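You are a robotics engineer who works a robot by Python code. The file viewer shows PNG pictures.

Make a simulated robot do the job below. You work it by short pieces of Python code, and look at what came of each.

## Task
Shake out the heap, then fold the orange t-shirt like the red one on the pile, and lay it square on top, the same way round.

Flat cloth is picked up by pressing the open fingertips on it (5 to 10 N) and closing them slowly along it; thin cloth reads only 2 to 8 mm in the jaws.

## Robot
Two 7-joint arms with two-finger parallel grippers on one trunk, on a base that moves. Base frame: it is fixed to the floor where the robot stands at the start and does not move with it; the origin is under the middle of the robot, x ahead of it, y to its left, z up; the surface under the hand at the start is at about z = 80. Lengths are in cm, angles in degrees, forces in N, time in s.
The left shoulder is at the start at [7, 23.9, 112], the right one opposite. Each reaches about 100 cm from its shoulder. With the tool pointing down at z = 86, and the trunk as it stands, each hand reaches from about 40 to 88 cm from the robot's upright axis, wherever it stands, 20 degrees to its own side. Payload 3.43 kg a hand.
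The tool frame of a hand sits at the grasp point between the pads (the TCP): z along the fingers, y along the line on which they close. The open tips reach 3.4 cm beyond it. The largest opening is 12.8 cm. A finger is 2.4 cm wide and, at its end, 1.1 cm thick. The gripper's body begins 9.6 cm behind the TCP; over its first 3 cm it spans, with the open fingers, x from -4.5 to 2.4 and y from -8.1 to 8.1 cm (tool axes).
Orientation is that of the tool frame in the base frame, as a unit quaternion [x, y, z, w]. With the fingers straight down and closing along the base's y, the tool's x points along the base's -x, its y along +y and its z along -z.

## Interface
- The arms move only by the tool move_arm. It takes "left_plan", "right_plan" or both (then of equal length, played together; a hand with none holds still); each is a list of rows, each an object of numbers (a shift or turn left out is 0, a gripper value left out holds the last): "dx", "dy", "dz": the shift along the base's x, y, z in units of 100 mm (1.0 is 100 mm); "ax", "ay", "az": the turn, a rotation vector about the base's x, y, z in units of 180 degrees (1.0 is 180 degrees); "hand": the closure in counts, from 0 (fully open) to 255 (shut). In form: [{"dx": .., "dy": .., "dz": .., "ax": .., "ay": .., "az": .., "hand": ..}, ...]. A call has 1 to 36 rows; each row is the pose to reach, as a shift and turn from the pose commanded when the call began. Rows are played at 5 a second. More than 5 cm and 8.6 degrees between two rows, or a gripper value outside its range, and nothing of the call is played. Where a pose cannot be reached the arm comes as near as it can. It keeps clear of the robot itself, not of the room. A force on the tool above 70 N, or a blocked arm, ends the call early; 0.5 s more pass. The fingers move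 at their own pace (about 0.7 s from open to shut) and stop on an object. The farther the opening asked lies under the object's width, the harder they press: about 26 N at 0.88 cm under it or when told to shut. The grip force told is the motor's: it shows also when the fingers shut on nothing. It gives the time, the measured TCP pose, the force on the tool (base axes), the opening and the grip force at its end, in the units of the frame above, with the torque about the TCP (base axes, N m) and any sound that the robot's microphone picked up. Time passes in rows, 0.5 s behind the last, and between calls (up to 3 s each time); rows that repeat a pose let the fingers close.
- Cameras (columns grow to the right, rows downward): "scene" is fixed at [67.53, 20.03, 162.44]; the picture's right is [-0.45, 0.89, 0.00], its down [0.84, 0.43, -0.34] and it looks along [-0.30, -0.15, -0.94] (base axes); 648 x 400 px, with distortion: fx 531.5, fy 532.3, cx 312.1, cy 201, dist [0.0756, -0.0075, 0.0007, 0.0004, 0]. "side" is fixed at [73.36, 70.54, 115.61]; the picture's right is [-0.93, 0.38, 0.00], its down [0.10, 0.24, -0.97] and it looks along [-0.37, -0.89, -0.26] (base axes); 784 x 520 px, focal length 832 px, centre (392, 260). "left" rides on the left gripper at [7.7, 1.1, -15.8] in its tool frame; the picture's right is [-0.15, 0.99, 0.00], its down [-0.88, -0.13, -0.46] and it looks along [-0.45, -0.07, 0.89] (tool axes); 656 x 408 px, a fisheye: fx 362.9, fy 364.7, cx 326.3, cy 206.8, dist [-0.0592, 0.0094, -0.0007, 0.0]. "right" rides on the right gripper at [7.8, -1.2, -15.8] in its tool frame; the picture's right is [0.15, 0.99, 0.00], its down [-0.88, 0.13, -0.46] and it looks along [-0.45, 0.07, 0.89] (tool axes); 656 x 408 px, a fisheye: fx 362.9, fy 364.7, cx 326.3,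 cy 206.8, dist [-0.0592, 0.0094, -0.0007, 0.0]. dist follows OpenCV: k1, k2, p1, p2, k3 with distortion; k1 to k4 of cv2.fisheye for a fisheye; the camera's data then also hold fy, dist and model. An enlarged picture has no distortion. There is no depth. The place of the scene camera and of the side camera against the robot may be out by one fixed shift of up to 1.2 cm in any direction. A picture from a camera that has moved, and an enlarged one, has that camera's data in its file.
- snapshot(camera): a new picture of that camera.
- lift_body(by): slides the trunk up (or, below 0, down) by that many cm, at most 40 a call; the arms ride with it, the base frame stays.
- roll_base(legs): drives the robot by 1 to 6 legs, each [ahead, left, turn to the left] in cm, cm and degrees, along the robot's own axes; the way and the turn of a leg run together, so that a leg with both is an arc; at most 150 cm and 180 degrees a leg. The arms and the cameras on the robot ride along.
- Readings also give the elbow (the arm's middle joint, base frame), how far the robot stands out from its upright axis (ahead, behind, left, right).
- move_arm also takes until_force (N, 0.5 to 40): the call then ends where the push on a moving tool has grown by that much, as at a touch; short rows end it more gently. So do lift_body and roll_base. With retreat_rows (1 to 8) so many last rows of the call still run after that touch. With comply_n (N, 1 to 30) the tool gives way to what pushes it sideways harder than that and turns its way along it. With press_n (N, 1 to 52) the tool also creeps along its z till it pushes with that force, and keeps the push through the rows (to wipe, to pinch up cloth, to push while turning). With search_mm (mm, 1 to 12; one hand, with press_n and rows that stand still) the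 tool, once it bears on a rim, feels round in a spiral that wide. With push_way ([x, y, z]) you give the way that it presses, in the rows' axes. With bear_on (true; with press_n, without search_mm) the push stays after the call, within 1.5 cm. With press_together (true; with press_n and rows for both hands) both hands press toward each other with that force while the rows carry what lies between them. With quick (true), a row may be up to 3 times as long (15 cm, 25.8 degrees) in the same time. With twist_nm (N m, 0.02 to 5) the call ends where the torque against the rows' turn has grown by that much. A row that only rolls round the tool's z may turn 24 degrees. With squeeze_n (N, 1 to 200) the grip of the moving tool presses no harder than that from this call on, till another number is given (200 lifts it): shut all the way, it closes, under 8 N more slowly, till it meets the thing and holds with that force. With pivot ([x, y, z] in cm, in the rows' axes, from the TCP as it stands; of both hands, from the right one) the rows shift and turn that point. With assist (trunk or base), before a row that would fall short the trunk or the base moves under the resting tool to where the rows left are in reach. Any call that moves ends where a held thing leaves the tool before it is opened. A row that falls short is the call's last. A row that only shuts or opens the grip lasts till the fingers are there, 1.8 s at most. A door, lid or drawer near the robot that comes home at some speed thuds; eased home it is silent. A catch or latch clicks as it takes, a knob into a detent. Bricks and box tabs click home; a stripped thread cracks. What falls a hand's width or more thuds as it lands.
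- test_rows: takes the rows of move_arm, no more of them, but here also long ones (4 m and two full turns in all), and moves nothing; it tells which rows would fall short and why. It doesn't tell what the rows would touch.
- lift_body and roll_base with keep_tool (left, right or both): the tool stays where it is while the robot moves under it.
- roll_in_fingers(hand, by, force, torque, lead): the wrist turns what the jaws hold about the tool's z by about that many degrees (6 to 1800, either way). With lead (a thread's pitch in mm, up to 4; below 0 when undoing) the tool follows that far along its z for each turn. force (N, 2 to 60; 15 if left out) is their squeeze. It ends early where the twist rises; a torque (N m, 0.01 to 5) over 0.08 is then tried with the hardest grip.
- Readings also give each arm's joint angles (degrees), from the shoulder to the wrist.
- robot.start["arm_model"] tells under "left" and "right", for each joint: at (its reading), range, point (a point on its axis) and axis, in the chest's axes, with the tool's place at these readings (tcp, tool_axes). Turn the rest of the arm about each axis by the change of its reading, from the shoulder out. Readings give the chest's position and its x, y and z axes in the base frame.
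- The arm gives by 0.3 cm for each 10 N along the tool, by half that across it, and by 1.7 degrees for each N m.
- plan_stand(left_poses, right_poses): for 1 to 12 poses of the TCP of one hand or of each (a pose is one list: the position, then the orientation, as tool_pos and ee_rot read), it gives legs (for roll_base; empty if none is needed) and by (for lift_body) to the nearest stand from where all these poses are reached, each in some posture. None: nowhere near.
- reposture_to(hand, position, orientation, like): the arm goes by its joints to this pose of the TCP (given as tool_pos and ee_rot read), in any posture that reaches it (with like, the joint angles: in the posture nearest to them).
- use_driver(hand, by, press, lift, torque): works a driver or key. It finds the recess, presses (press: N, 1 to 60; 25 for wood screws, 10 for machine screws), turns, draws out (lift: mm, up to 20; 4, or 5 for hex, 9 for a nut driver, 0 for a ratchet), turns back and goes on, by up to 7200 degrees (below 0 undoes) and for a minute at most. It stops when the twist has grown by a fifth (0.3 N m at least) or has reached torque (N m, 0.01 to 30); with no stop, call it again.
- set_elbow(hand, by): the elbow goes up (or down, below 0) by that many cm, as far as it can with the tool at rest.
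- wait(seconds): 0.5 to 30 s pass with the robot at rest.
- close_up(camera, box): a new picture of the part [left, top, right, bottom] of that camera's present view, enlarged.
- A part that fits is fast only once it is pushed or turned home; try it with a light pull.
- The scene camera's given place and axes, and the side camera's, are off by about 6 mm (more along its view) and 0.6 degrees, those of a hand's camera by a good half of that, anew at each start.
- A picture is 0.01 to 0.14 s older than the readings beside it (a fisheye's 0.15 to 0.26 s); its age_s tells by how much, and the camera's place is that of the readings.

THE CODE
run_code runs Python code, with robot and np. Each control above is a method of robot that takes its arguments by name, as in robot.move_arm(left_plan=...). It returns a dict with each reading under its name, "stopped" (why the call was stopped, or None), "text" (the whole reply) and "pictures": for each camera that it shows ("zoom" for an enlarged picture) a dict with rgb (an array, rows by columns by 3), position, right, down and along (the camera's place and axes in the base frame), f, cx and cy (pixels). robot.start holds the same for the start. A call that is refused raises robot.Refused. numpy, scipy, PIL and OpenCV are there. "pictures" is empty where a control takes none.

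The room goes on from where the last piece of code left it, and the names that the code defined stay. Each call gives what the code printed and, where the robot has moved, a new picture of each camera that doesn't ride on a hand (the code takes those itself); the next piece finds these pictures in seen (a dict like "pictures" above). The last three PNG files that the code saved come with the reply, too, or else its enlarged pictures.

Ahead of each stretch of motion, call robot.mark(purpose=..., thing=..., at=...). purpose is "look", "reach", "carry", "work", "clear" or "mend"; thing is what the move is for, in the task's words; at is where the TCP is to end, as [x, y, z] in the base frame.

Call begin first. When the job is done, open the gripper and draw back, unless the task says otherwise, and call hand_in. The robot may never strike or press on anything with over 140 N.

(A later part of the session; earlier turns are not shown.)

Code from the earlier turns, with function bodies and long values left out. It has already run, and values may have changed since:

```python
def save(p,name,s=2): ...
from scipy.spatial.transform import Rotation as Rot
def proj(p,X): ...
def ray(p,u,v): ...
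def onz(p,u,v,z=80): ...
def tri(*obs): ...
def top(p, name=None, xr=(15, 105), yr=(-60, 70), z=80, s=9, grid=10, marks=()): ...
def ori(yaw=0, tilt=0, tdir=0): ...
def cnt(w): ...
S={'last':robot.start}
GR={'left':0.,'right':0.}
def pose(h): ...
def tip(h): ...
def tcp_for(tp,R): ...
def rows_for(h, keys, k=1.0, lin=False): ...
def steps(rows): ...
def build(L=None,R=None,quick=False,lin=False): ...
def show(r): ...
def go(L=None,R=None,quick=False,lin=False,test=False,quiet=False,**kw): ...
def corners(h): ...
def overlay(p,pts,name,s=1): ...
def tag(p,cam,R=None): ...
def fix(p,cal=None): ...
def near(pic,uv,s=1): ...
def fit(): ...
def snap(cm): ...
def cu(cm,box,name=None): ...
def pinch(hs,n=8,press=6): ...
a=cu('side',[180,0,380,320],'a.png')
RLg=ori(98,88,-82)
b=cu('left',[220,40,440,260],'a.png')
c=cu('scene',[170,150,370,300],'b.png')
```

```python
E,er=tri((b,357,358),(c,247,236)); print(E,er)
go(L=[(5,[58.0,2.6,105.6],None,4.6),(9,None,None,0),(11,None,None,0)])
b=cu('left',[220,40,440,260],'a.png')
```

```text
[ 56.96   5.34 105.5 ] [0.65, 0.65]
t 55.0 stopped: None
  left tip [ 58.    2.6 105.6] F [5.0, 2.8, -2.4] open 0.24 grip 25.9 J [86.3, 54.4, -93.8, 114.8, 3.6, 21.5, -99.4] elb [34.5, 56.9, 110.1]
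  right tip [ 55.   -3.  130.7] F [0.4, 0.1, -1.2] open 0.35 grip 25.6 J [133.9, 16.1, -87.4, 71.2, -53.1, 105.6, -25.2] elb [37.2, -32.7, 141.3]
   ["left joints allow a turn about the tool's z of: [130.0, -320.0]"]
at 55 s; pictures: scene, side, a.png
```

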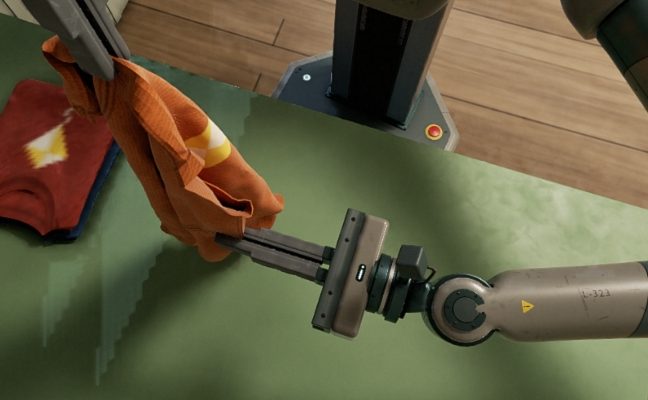

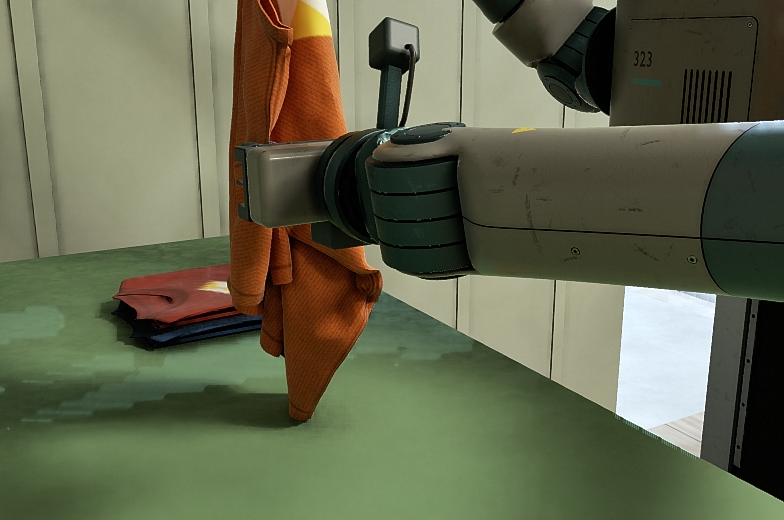

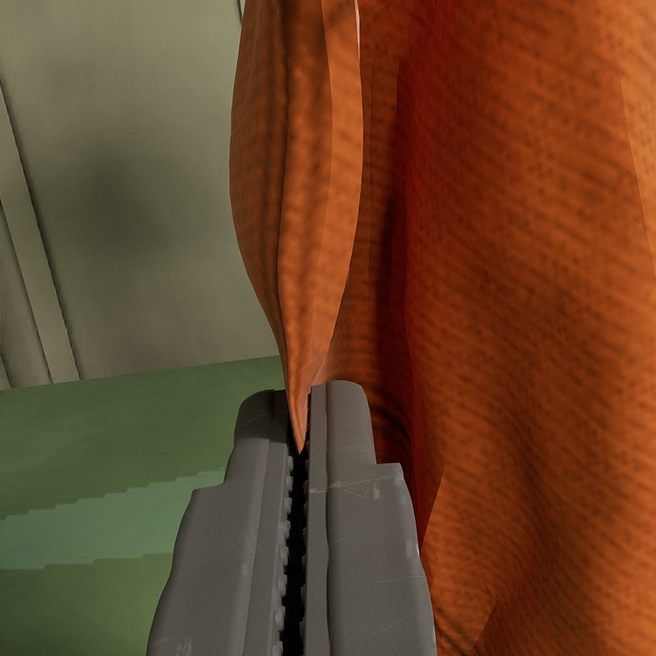

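```python
from scipy.spatial.transform import Slerp
def slerp(A,B,u): return Slerp([0,1],Rot.concatenate([A,B]))(u)
tl,tr=tip('left'),tip('right'); m0=(tl+tr)/2; v0=tl-tr; d0=np.linalg.norm(v0)
m1=np.array([60,9,131.]); RLs=ori(90,40,0);RRs=ori(-90,40,0)
KL=[];KR=[]
for n,u in[(5,.22),(9,.52),(13,.8),(18,1)]:
    w=Rot.align_vectors([[0,1,0]],[v0/d0])[0].as_rotvec(); v=Rot.from_rotvec(w*u).apply(v0/d0)*(d0+(27.3-d0)*u); m=m0+(m1-m0)*u
    KL.append((n,m+v/2,slerp(pose('left')[1],RLs,u),None));KR.append((n,m-v/2,slerp(pose('right')[1],RRs,u),None))
t=go(L=KL,R=KR,test=True)
if 'every row' in t['text']:
    robot.mark(purpose='work',thing='orange t-shirt (spread it by the shoulders)',at=[58,22.6,133.6])
    go(L=KL,R=KR)
```

```text
18 rows: every row is in reach
t 59.5 stopped: None
  left tip [ 60.1  22.6 131. ] F [-1.1, 0.7, -1.8] open 0.24 grip 26.3 J [155.4, 39.2, -114.8, 103.1, -72.9, 78.4, -32.3] elb [22.8, 48.7, 143.3]
  right tip [ 60.   -4.7 131. ] F [-0.1, 0.0, 0.1] open 0.35 grip 25.6 J [140.1, 21.5, -92.0, 96.3, -80.7, 90.1, -15.5] elb [33.4, -36.6, 143.4]
   ["left joints allow a turn about the tool's z of: [140.0, -210.0]", "right joints allow a turn about the tool's z of: [190.0, -150.0]"]
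at 60 s; pictures: scene, side
```

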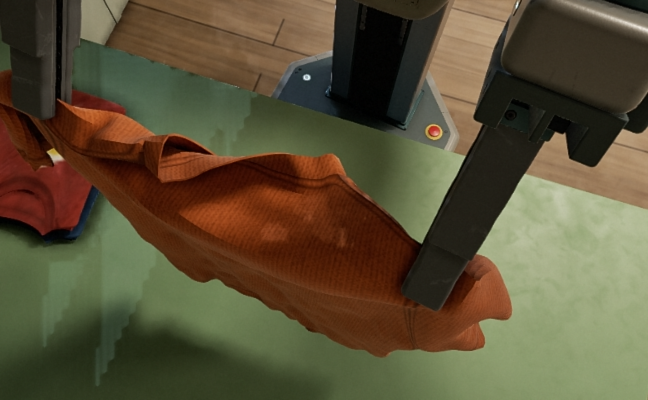

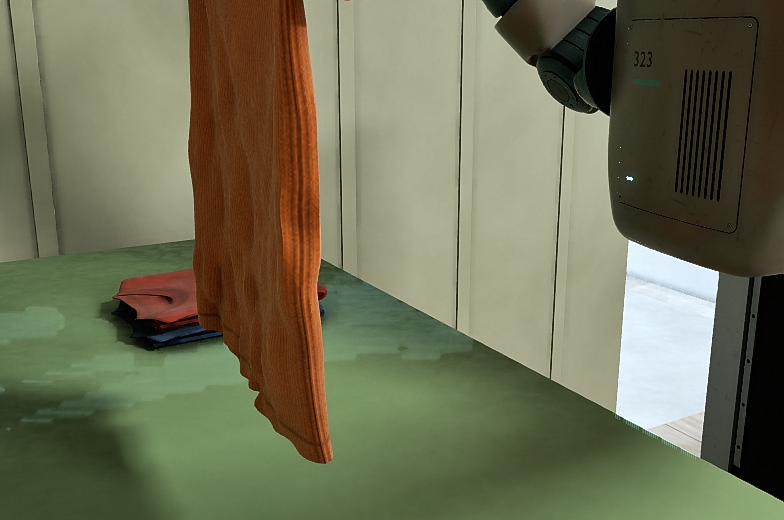

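```python
pl=snap('left');pr=snap('right');ps=snap('scene');pd=snap('side');save(pl,'a.png',1.5);save(pr,'b.png',1.5);save(ps,'c.png');save(pd,'d.png',1)
for u,v in[(330,463),(200,325)]:
    o,dd=ray(pd,u,v); print([(o+dd*(y-o[1])/dd[1]).round(1) for y in((24,26) if u>300 else(-5,-8))])
```

```text
[array([59. , 24. , 88.9]), array([59.6, 26. , 90. ])]
[array([62.1, -5. , 89.1]), array([61.7, -8. , 88. ])]
at 62 s; pictures: b.png, c.png, d.png
```

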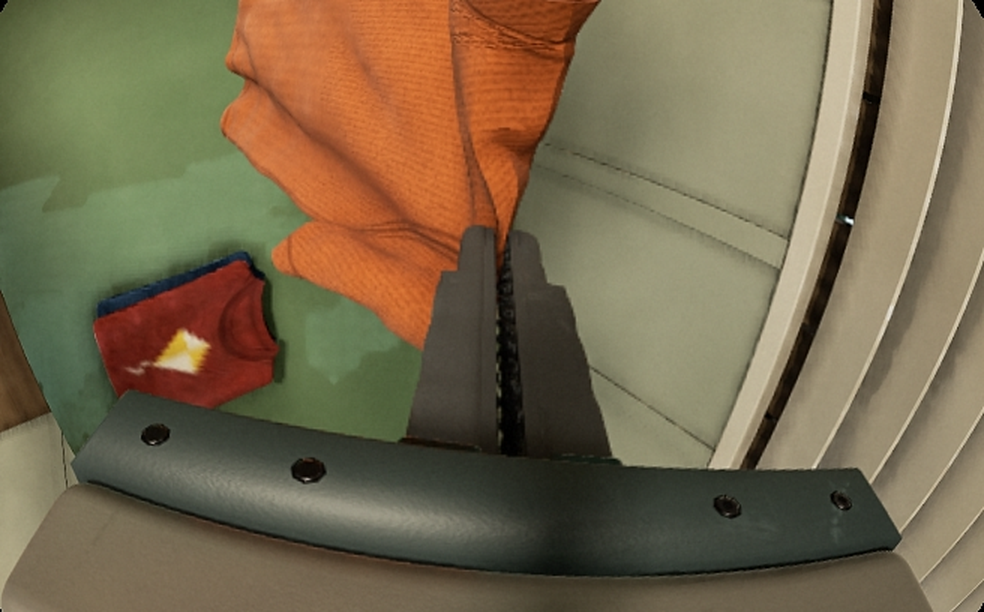

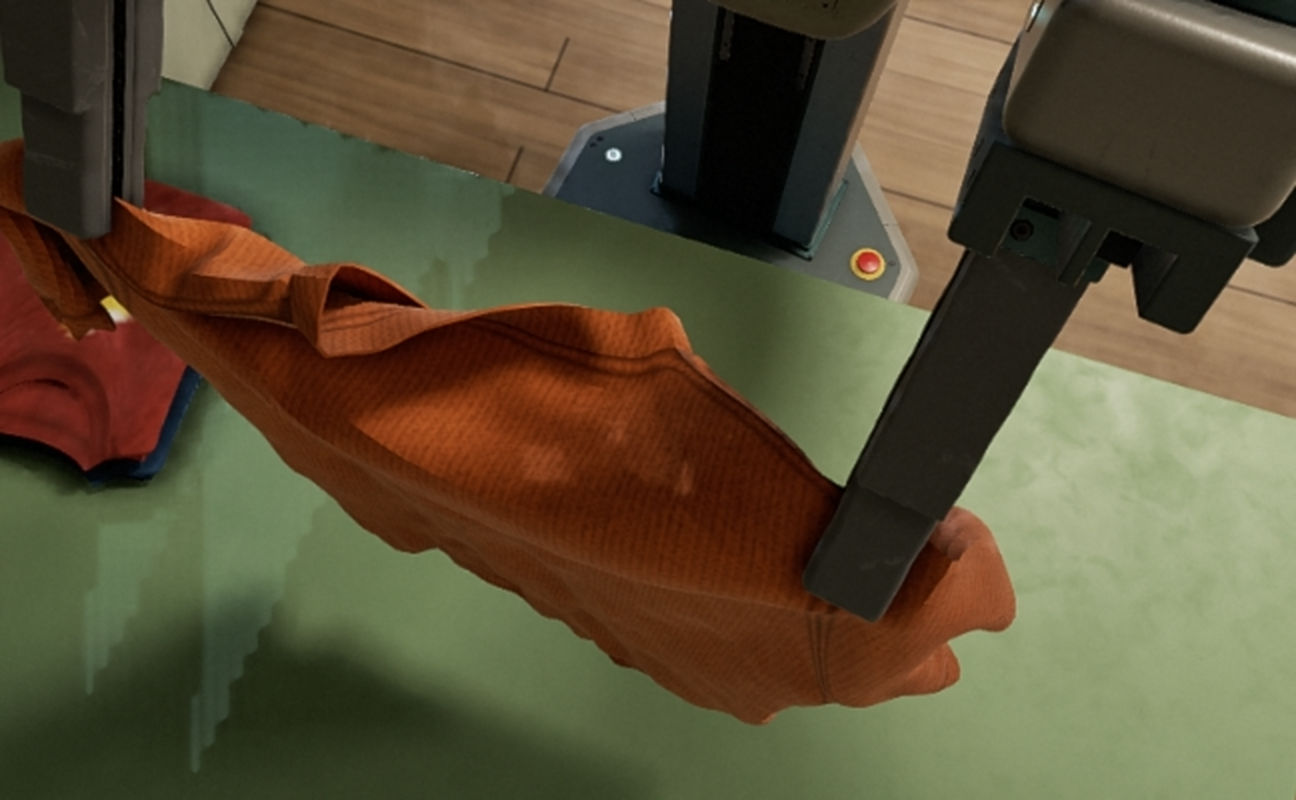

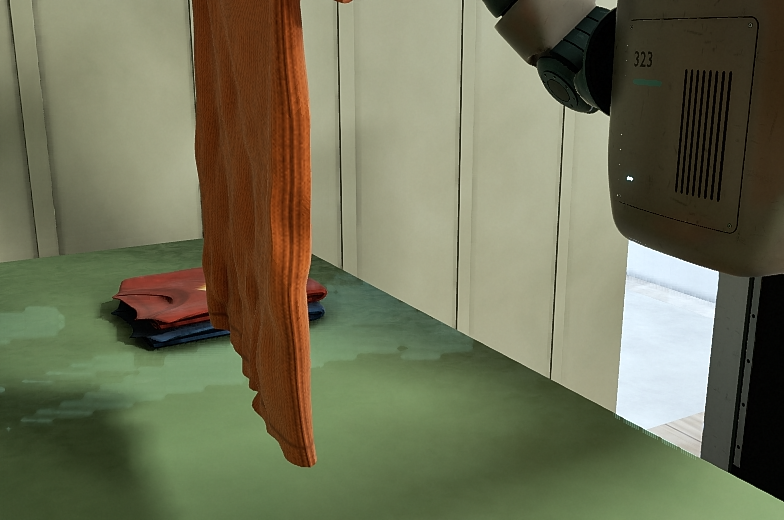

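```python
yc=9;hw=14.2
def both(lst):
    L=[(n,[x,yc+hw,z],ori(90,t,0),None) for n,x,z,t in lst];R=[(n,[x,yc-hw,z],ori(-90,t,0),None) for n,x,z,t in lst];return L,R
SH=[(2,60,130,40)]
for i in range(3): SH+=[(3+4*i,62,142,48),(4+4*i,62,142,48),(5+4*i,60,130,36),(6+4*i,60,130,36)]
L_,R_=both(SH); pl_=build(L_,R_,quick=True,lin=True);print(len(pl_['left_plan']),robot.test_rows(**pl_)['text'])
for xe,te in[(37,30),(37,15),(39,30),(35,0)]:
    L_,R_=both([(8,82,127,45),(11,81,119,45),(24,46,85,35),(29,xe,81.5,te)]);print(xe,te);go(L=L_,R=R_,test=True)
```

```text
14 every row is in reach
37 30
29 rows: left hand would fall short: row 21, 22, 23, 24, 25, 26, 27, 28, 29 (row 21: joint 4 at its end (1 is at the shoulder); short by 1.0 cm and 0.0 degrees; the last pose is in reach with the trunk moved by 20.0 cm; with assist the robot looks for a place from which the rows are in reach)
right hand would fall short: row 24, 25, 26, 27, 28, 29 (row 24: joint 4 at its end (1 is at the shoulder); short by 1.4 cm and 0.0 degrees; the last pose is in reach with the trunk moved by 15.0 cm; with assist the robot looks for a place from which the rows are in reach)
37 15
29 rows: left hand would fall short: row 21, 22, 23, 24, 25, 26, 27, 28, 29 (row 21: joint 4 at its end (1 is at the shoulder); short by 1.5 cm and 0.0 degrees; the last pose is in reach with the trunk moved by 20.0 cm; with assist the robot looks for a place from which the rows are in reach)
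right hand would fall short: row 24, 25, 26, 27, 28, 29 (row 24: joint 4 at its end (1 is at the shoulder); short by 1.5 cm and 1.0 degrees; the last pose is in reach with the trunk moved by 5.0 cm; with assist the robot looks for a place from which the rows are in reach)
39 30
29 rows: left hand would fall short: row 21, 22, 23, 24, 25, 26, 27, 28, 29 (row 21: joint 4 at its end (1 is at the shoulder); short by 1.8 cm and 0.0 degrees; the last pose is in reach with the trunk moved by 20.0 cm; with assist the robot looks for a place from which the rows are in reach)
right hand would fall short: row 24, 25, 26, 27, 28, 29 (row 24: joint 4 at its end (1 is at the shoulder); short by 1.3 cm and 0.0 degrees; the last pose is in reach with the trunk moved by 10.0 cm; with assist the robot looks for a place from which the rows are in reach)
35 0
33 rows: left hand would fall short: row 24, 25, 26, 27, 28, 29, 30, 31, 32, 33 (row 24: joint 4 at its end (1 is at the shoulder); short by 1.3 cm and 0.0 degrees; the last pose is in reach with the trunk moved by 15.0 cm; with assist the robot looks for a place from which the rows are in reach)
right hand would fall short: row 27, 28, 29, 30 (row 27: joint 4 at its end (1 is at the shoulder); short by 0.7 cm and 0.0 degrees; another posture of the arm reaches the last pose; with assist the robot looks for a place from which the rows are in reach)
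at 62 s; pictures: scene, side
```

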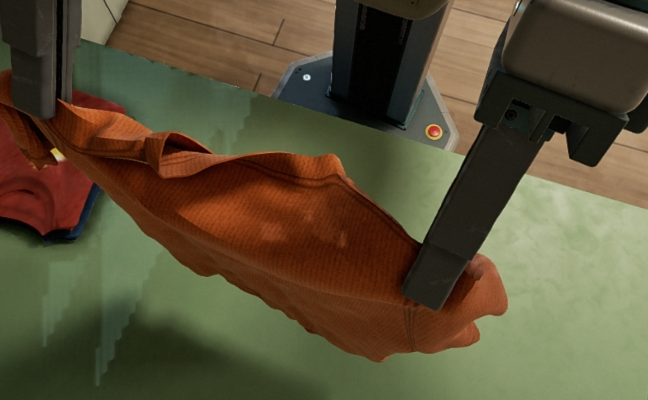

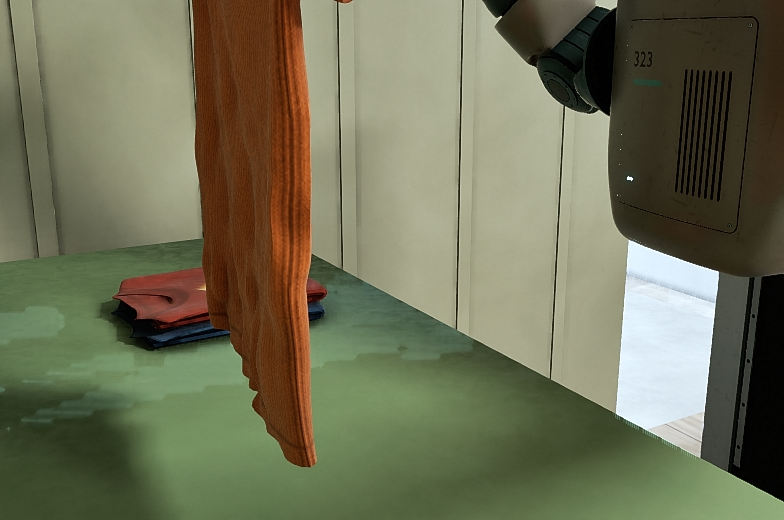

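```python
robot.mark(purpose='work',thing='orange t-shirt (shake it out)',at=[58,23.2,133])
r=robot.lift_body(by=18,keep_tool='both');S['last']=r;show(r);print(r['chest position'])
L_,R_=both(SH); pl_=build(L_,R_,quick=True,lin=True);t=robot.test_rows(**pl_);print(t['text'])
if 'every row' in t['text']: go(L=L_,R=R_,quick=True,lin=True)
for xe,te in[(36,30),(36,20),(38,30)]:
    L_,R_=both([(8,82,127,45),(11,81,119,45),(24,46,85,35),(29,xe,81.5,te)]);print(xe,te);go(L=L_,R=R_,test=True)
```

```text
t 64.7 stopped: None
  left tip [ 60.   22.6 130.9] F [-1.4, 0.8, -1.3] open 0.24 grip 26.0 J [146.8, 44.4, -122.6, 126.0, -92.5, 66.6, -11.4] elb [26.3, 52.0, 156.2]
  right tip [ 60.   -4.7 130.9] F [-0.2, 0.5, -0.1] open 0.35 grip 25.9 J [130.3, 23.9, -100.0, 118.5, -95.0, 80.8, 4.9] elb [38.2, -38.3, 155.7]
[0.46, 0.09, 129.88]
every row is in reach
t 69.1 stopped: None
  left tip [ 60.1  23.2 130.2] F [-1.3, 0.1, -1.4] open 0.24 grip 25.6 J [146.0, 44.8, -122.7, 123.5, -88.2, 67.0, -15.7] elb [26.5, 52.2, 155.9]
  right tip [ 60.1  -5.2 130.1] F [-0.3, 0.9, -0.6] open 0.35 grip 25.8 J [128.9, 24.3, -99.6, 116.2, -91.6, 81.2, 2.0] elb [38.8, -38.7, 155.0]
   ["left joints allow a turn about the tool's z of: [150.0, -190.0]", "right joints allow a turn about the tool's z of: [170.0, -170.0]"]
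36 30
29 rows: left hand would fall short: row 23, 24, 25, 26, 27, 28, 29 (row 23: joint 5 at its end (1 is at the shoulder); short by 1.5 cm and 0.0 degrees; the last pose is in reach with the trunk moved by 5.0 cm; with assist the robot looks for a place from which the rows are in reach)
36 20
29 rows: left hand would fall short: row 23, 24, 25, 26, 27, 28, 29 (row 23: joint 5 at its end (1 is at the shoulder); short by 2.4 cm and 0.0 degrees; the last pose is in reach with the trunk moved by 5.0 cm; with assist the robot looks for a place from which the rows are in reach)
38 30
29 rows: left hand would fall short: row 23, 24, 25, 26, 27, 28, 29 (row 23: joint 5 at its end (1 is at the shoulder); short by 1.6 cm and 0.0 degrees; the last pose is in reach with the trunk moved by 5.0 cm; with assist the robot looks for a place from which the rows are in reach)
at 69 s; pictures: scene, side
```

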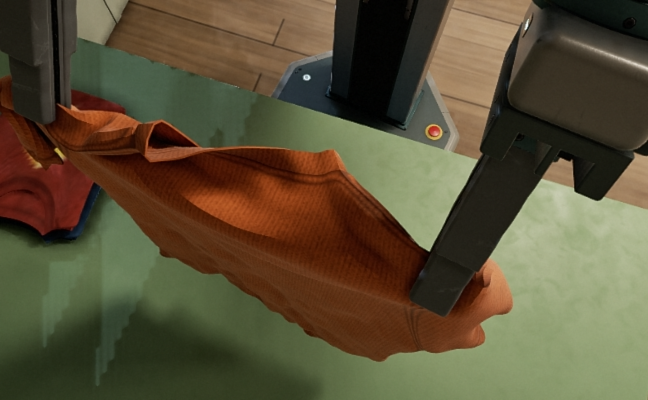

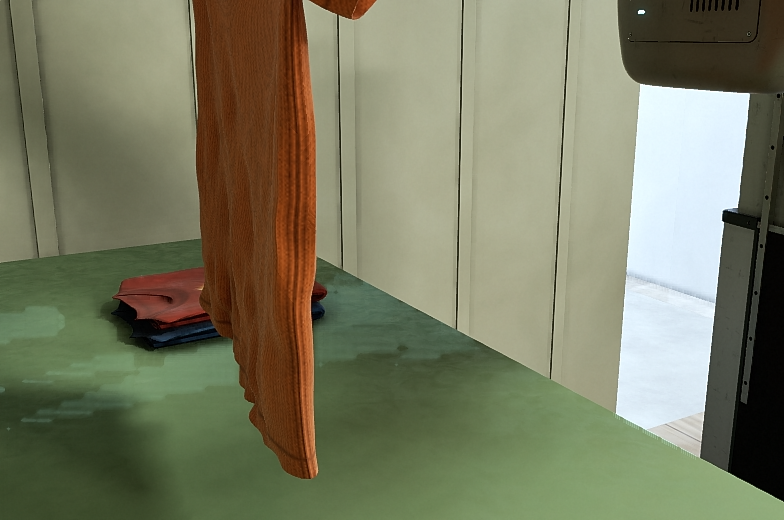

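```python
for tm,xe,te in[(20,36,15),(12,36,8),(20,37,20),(5,36,0)]:
    L_,R_=both([(8,82,127,42),(11,81,119,40),(24,46,85,tm),(29,xe,81.5,te)]);print(tm,xe,te);go(L=L_,R=R_,test=True)
```

```text
20 36 15
29 rows: every row is in reach
12 36 8
29 rows: every row is in reach
20 37 20
29 rows: left hand would fall short: row 29 (row 29: joint 4 at its end (1 is at the shoulder); short by 0.5 cm and 0.0 degrees; the last pose is in reach with the trunk moved by 5.0 cm; with assist the robot looks for a place from which the rows are in reach)
5 36 0
29 rows: every row is in reach
at 73 s; pictures: scene, side
```

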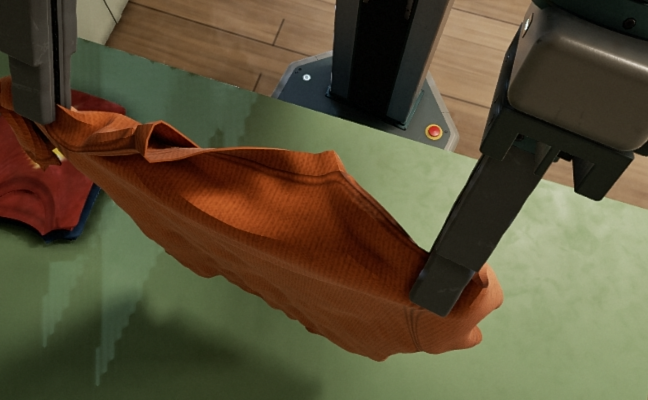

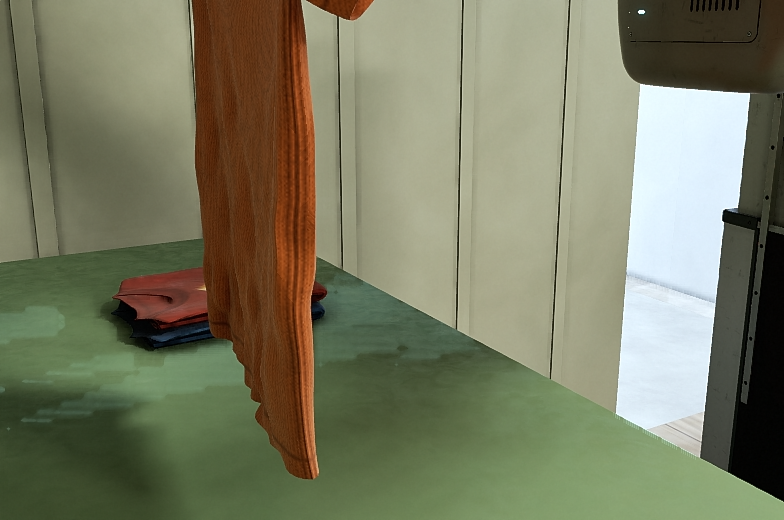

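```python
L_,R_=both([(10,84,126,42),(13,81.5,121.5,40),(16,75,114,36),(26,45,85.5,19),(32,36,81.6,14)])
t=go(L=L_,R=R_,test=True)
if 'every row' in t['text']:
    robot.mark(purpose='work',thing='orange t-shirt (lay it flat, print down)',at=[35.2,23.2,84.9])
    go(L=L_,R=R_)
    top(snap('scene'),'a.png',xr=(20,85),yr=(-30,50),s=12)
```

```text
32 rows: every row is in reach
t 80.2 stopped: None
  left tip [35.9 23.2 81.6] F [0.3, 0.2, 0.0] open 0.24 grip 25.9 J [70.4, 49.8, -121.2, 143.8, -150.1, 79.5, 16.6] elb [34.5, 54.9, 118.4]
  right tip [35.9 -5.2 81.6] F [0.0, 0.4, 1.1] open 0.32 grip 25.7 J [77.2, 13.3, -124.5, 135.0, -137.4, 84.1, 42.8] elb [47.8, -31.2, 118.8]
   ["left joints allow a turn about the tool's z of: [210.0, -230.0]", "right joints allow a turn about the tool's z of: [170.0, -240.0]"]
at 80 s; pictures: scene, side, a.png
```

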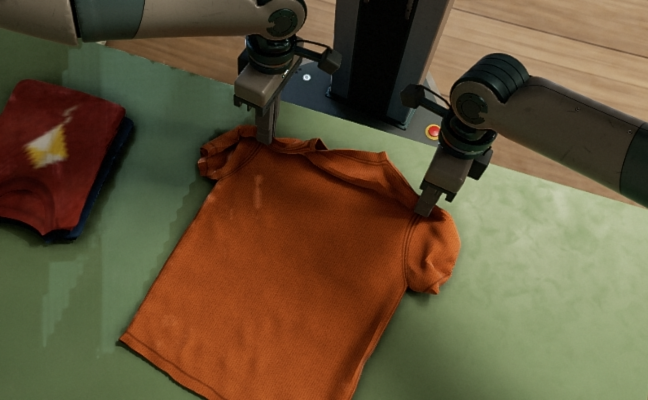

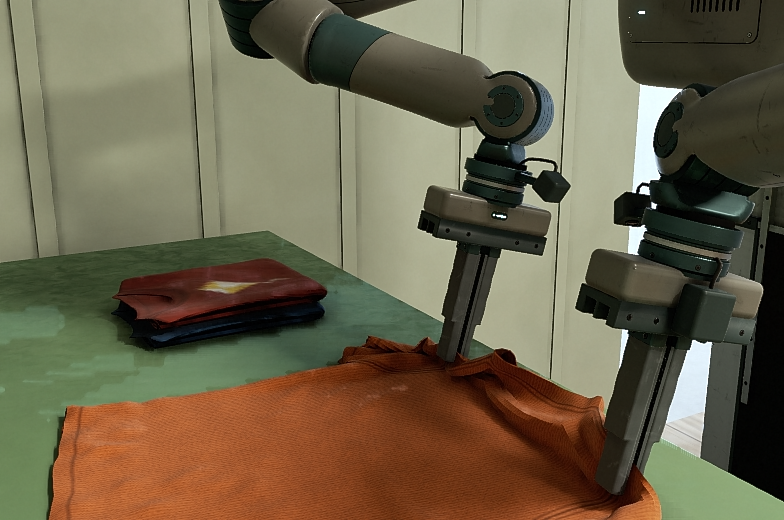

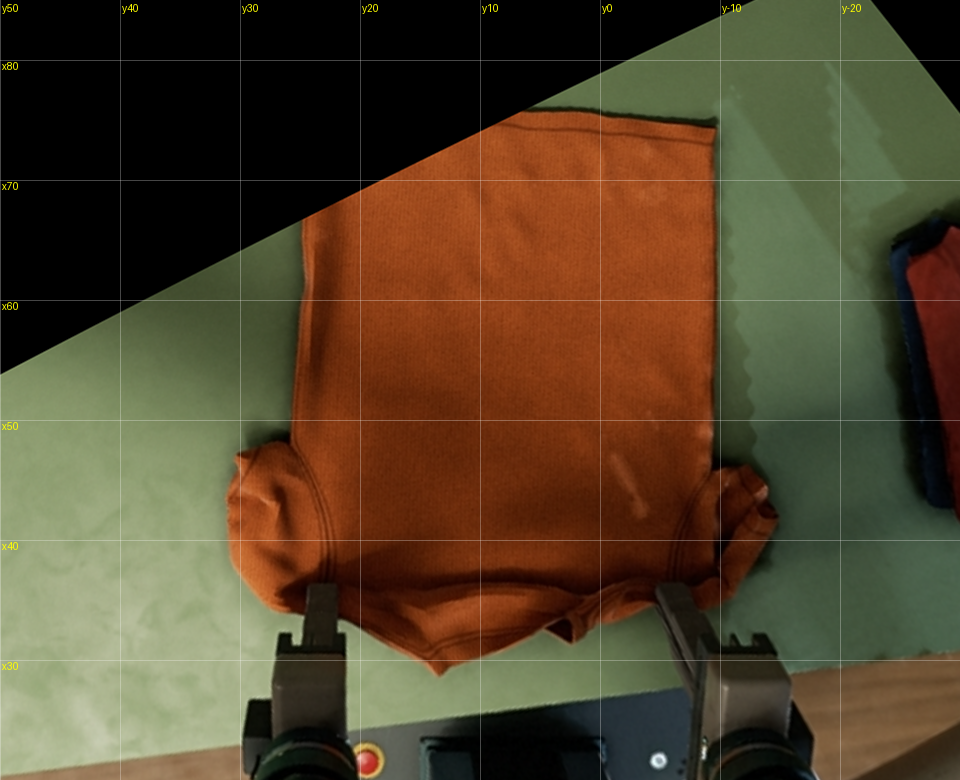

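```python
a=cu('scene',[180,110,290,195],'a.png'); b=cu('scene',[380,190,490,305],'b.png'); c=cu('side',[320,310,530,410],'c.png')
```

```text
at 80 s; pictures: a.png, b.png, c.png
```

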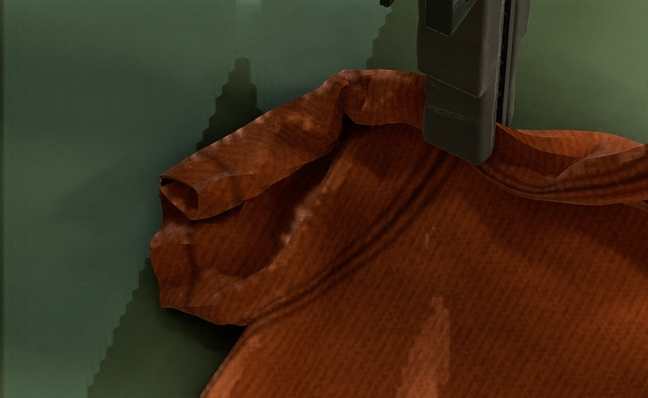

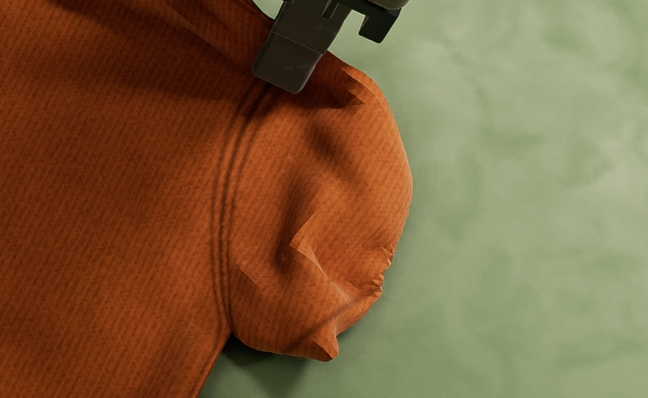

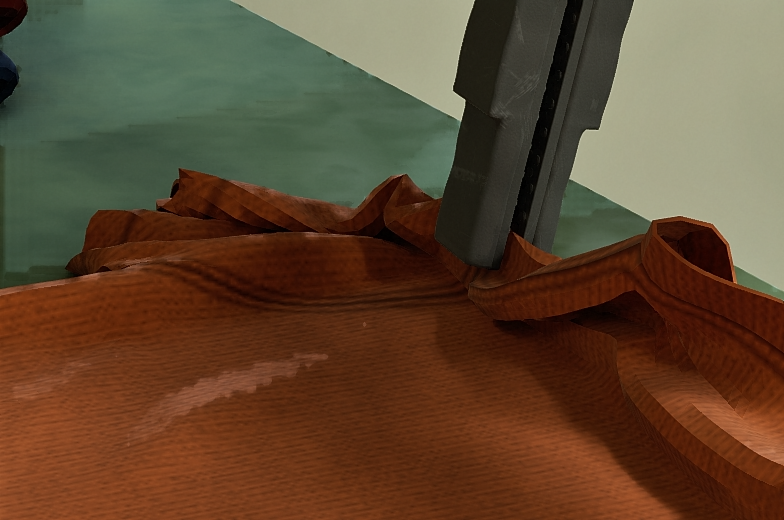

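```python
KL=[(3,[35.5,23.3,81.6],ori(90,12,0),3),(6,[32.8,23.6,81.9],ori(90,2,0),3.5),(10,[35,25,89],ori(85,0,0),4),(16,[45,31,96],ori(70),5)]
KR=[(3,[35.5,-5.3,81.6],ori(-90,12,0),3),(6,[32.8,-5.6,81.9],ori(-90,2,0),3.5),(10,[35,-7,89],ori(-85,0,0),4),(16,[42,-14,96],ori(-70),5)]
t=go(L=KL,R=KR,test=True)
if 'every row' in t['text']:
    robot.mark(purpose='clear',thing='orange t-shirt (let go of the shoulders)',at=[45,31,99.4])
    go(L=KL,R=KR)
    ps=snap('scene');pl=snap('left');pr=snap('right')
    top(ps,'a.png',xr=(20,85),yr=(-30,50),s=12);save(pl,'b.png');save(pr,'c.png')
```

```text
16 rows: every row is in reach
t 84.0 stopped: None
  left tip [45.1 31.  95.9] F [-0.3, 0.4, 0.0] open 4.9 grip 0.1 J [100.3, 61.0, -115.7, 130.6, -97.5, 74.1, -40.5] elb [30.2, 60.0, 132.8]
  right tip [ 42.  -14.1  96. ] F [-0.3, 0.2, 0.1] open 5.04 grip 0.0 J [101.9, 33.9, -117.7, 134.3, -97.6, 67.8, -10.4] elb [43.7, -45.5, 136.1]
   ["left joints allow a turn about the tool's z of: [130.0, -210.0]", "right joints allow a turn about the tool's z of: [180.0, -160.0]"]
at 84 s; pictures: scene, side, a.png, b.png, c.png
```

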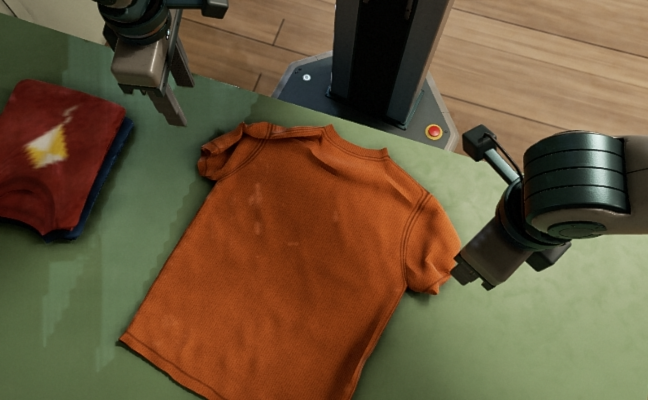

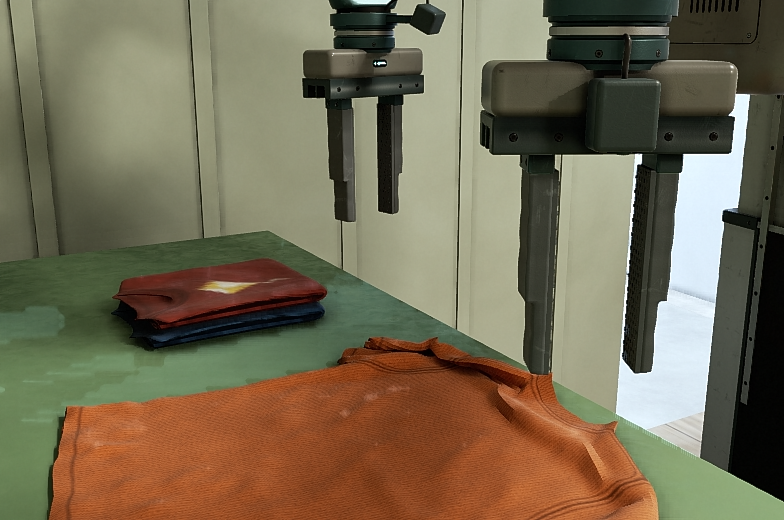

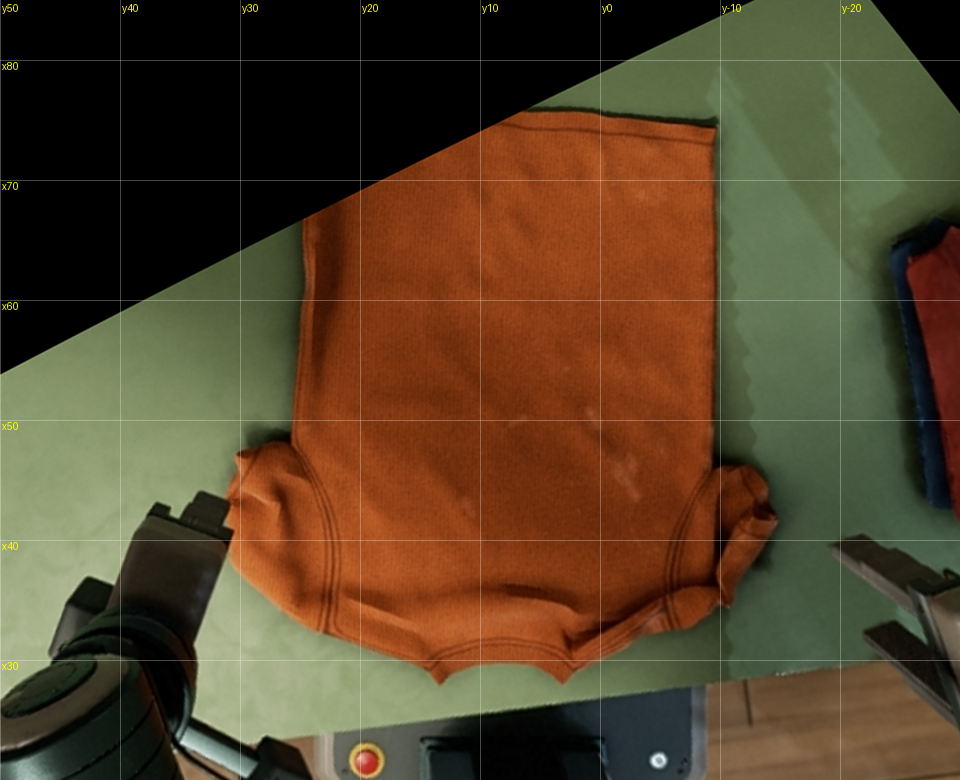

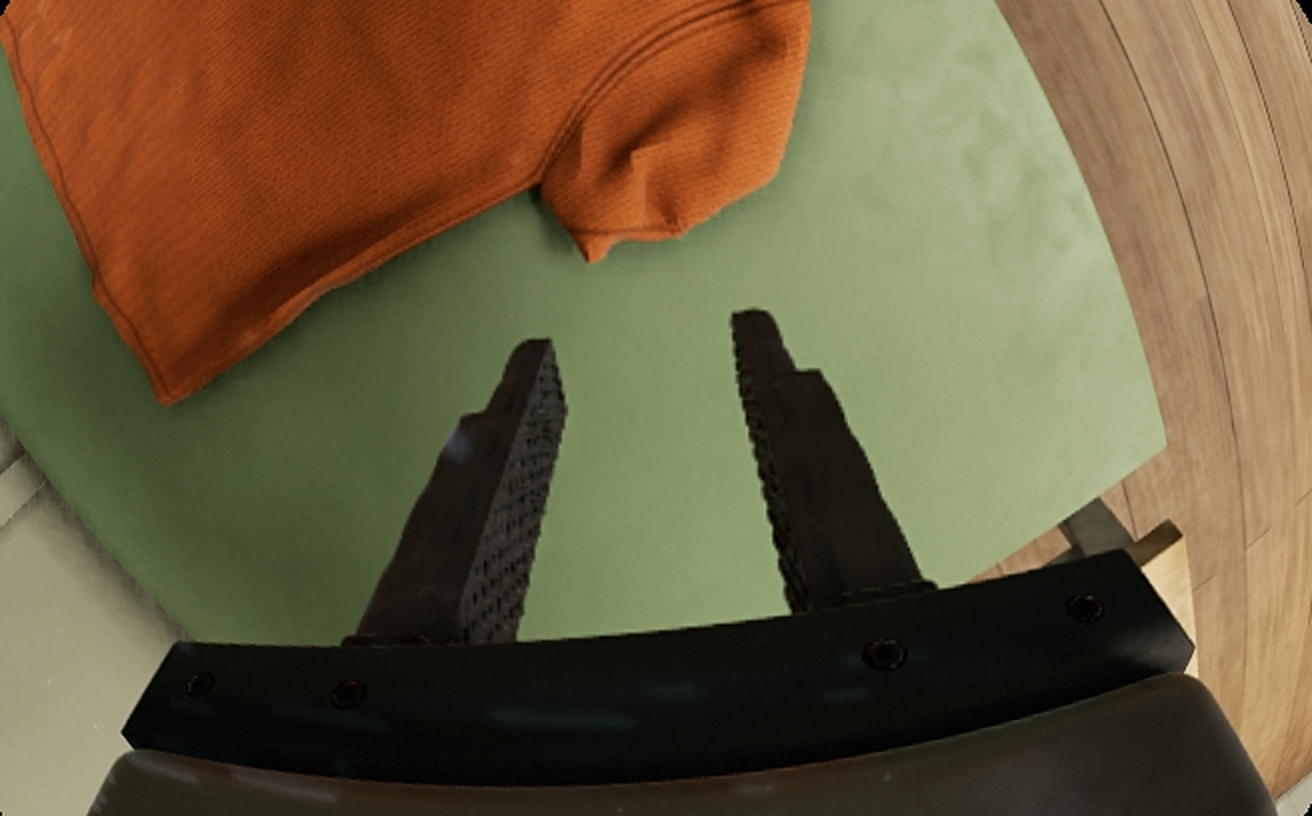

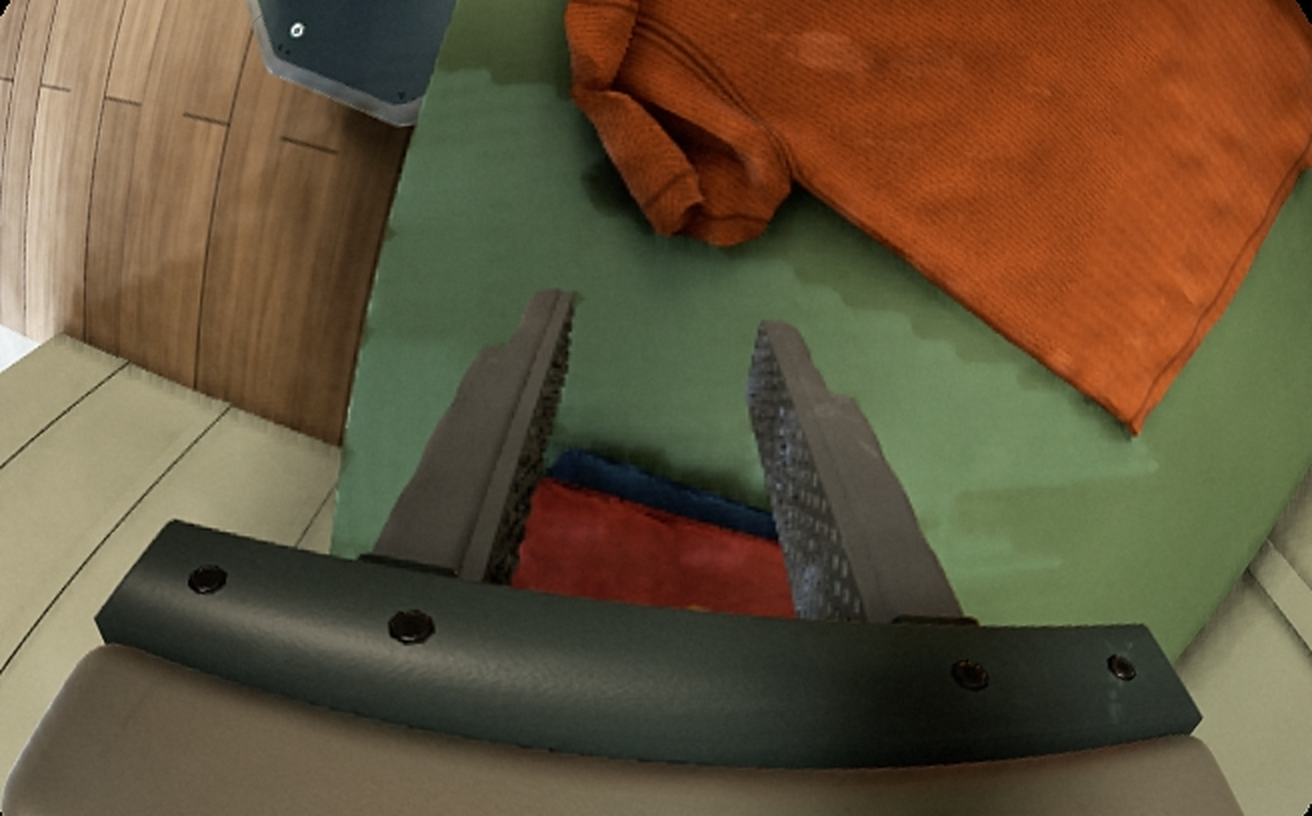

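```python
a=cu('left',[250,0,420,150],'a.png'); b=cu('right',[265,0,415,140],'b.png')
A=top(ps,xr=(22,82),yr=(-22,40),s=15,z=80.3).astype(float);B=top(pl,xr=(22,82),yr=(-22,40),s=15,z=80.3).astype(float)
top(pl,'c.png',xr=(22,82),yr=(-22,40),s=15,z=80.3,grid=5)
print('L hem corner',onz(pl,84,203,80.5),'R hem corner',onz(pr,567,217,80.4),onz(ps,118,344,80.4))
print('R sleeve top',tri((pr,335,117),(ps,199,160)))
```

```text
L hem corner [77.29262384 23.95006205 80.5       ] R hem corner [74.97866079 -9.31778482 80.4       ] [74.97033562 -9.16891371 80.4       ]
R sleeve top (array([ 43.1 , -14.93,  76.89]), [0.16, 0.16])
at 84 s; pictures: a.png, b.png, c.png
```

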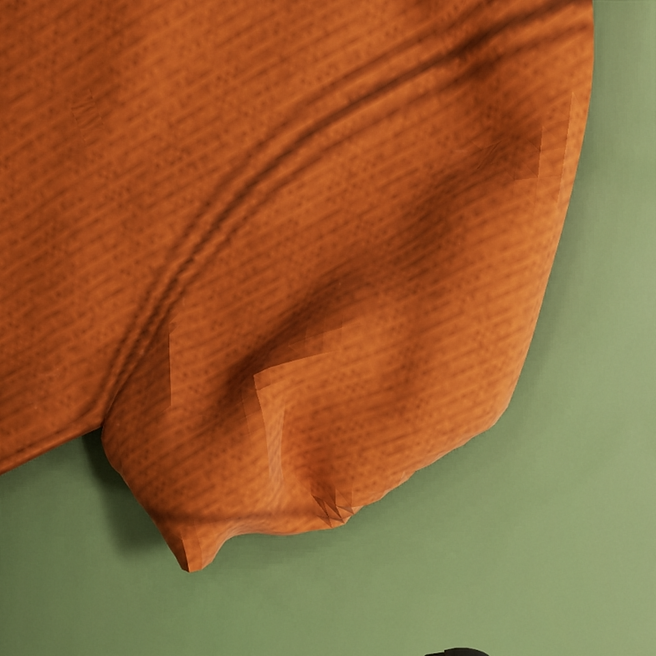

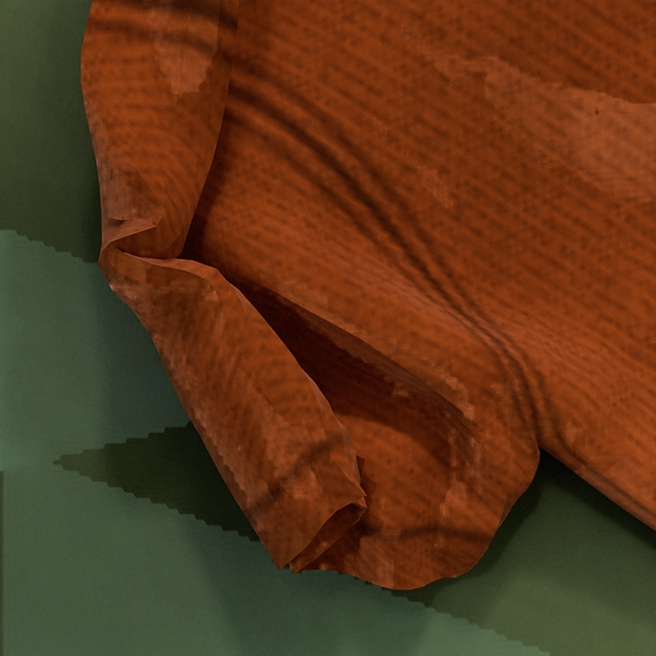

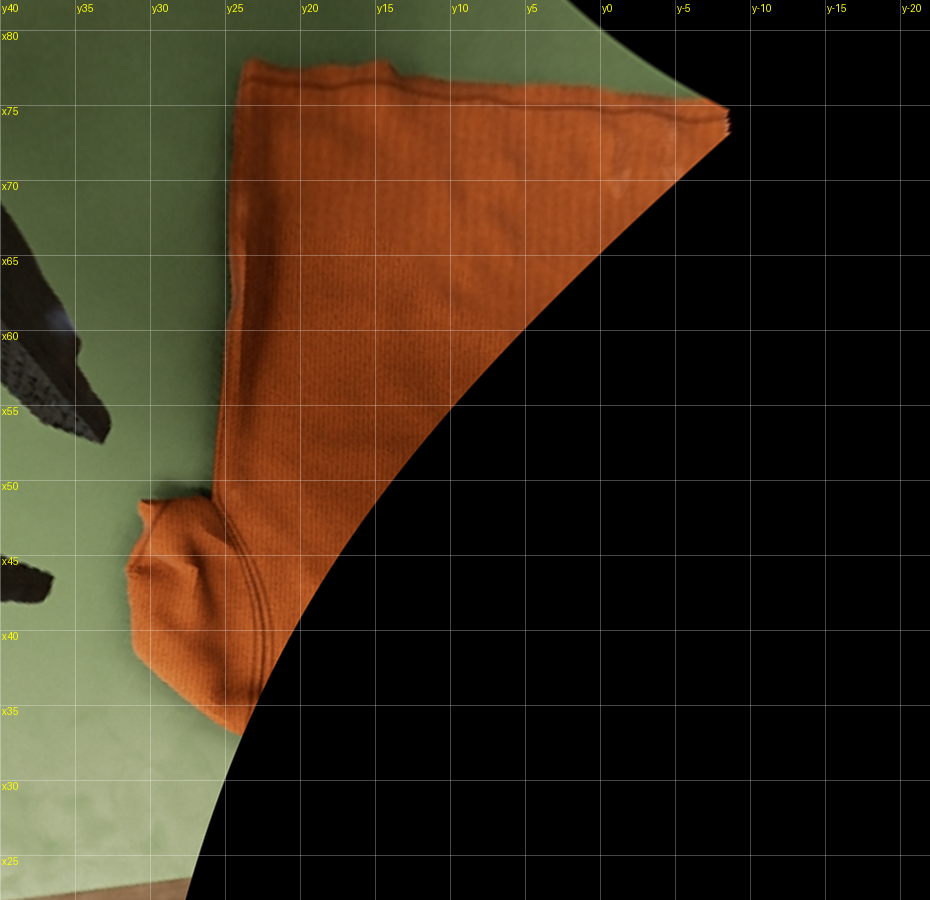

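```python
top(b,'a.png',xr=(28,52),yr=(-20,0),s=32,z=82,grid=2);top(a,'b.png',xr=(28,52),yr=(18,38),s=32,z=80.6,grid=2)
s_=cu('side',[330,320,450,380],'c.png')
```

```text
at 84 s; pictures: a.png, b.png, c.png
```

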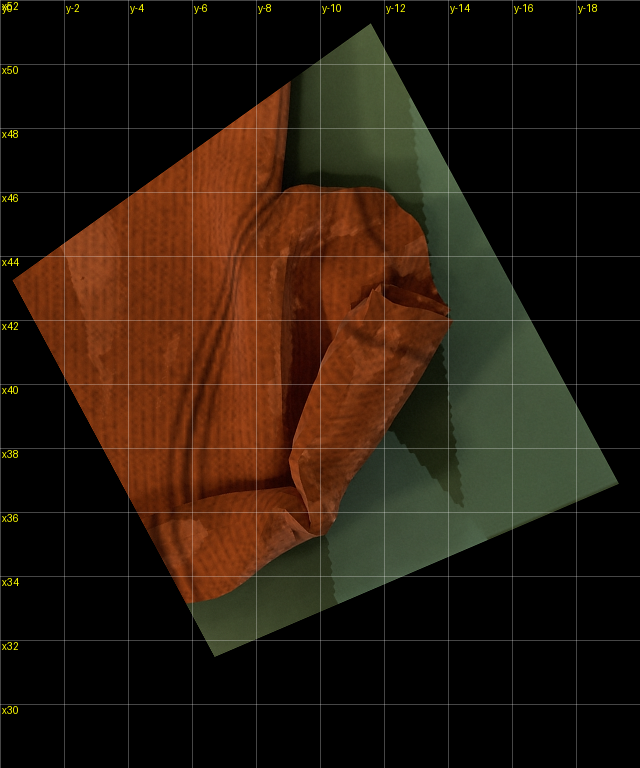

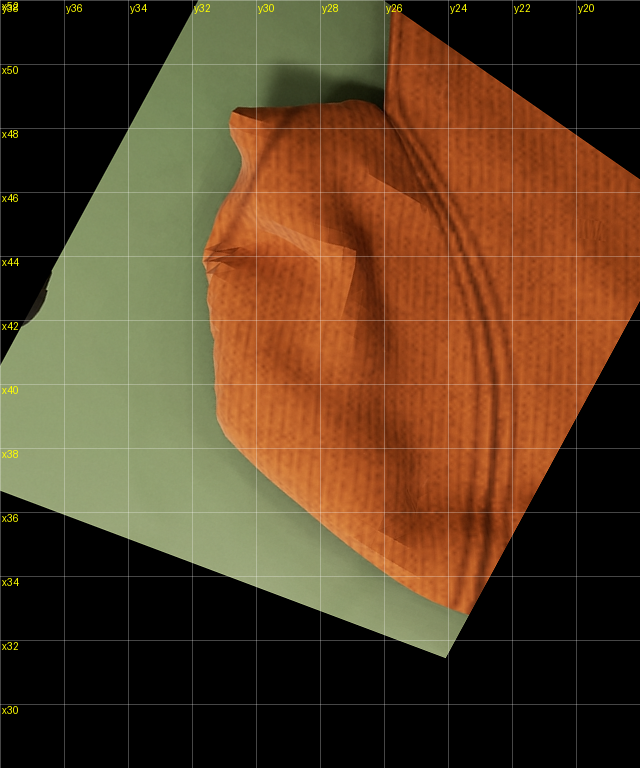

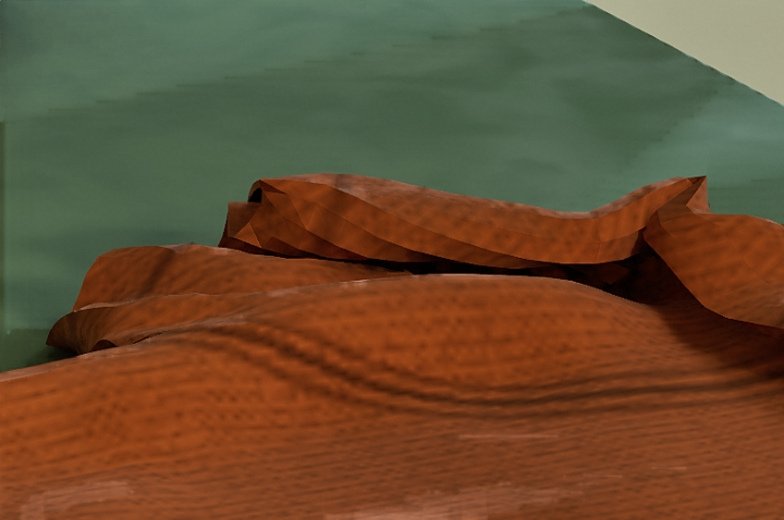

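```python
def pinch(hs,n=7,press=6,pre=3):
    kw={}
    for h in hs:
        kw[h+'_plan']=[dict(hand=int(round(v))) for v in [GR[h]]*pre+list(np.linspace(GR[h],255,n+1)[1:])+[255,255]]; GR[h]=255
    r=robot.move_arm(press_n=press,**kw); S['last']=r; show(r); return r
robot.mark(purpose='reach',thing='orange t-shirt (both sleeves)',at=[35.8,27.9,83.8])
KL=[(7,[36,28,85],ori(51),4.8),(11,[35.8,27.9,80.9],None,None)]
KR=[(7,[41,-12.3,85],ori(-25),4.8),(11,[40.9,-12.2,80.9],None,None)]
t=go(L=KL,R=KR,test=True)
if 'every row' in t['text']:
    go(L=KL,R=KR,quiet=True); pinch(['left','right'])
    cu('left',[220,80,440,280],'a.png');cu('right',[220,80,440,280],'b.png')
```

```text
12 rows: every row is in reach
t 95.3 stopped: None
  left tip [35.8 27.8 80.2] F [0.5, -0.5, 7.2] open 0.73 grip 3.2 J [78.5, 55.5, -124.0, 134.4, -127.9, 65.6, -39.4] elb [32.6, 57.7, 123.0]
  right tip [ 40.9 -12.1  80.2] F [-0.6, 0.5, 5.5] open 0.42 grip 23.5 J [84.0, 27.3, -125.5, 124.6, -119.0, 62.8, -48.9] elb [45.9, -41.2, 124.1]
   ["left joints allow a turn about the tool's z of: [140.0, -230.0]", "right joints allow a turn about the tool's z of: [260.0, -140.0]"]
at 95 s; pictures: scene, side, a.png, b.png
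```

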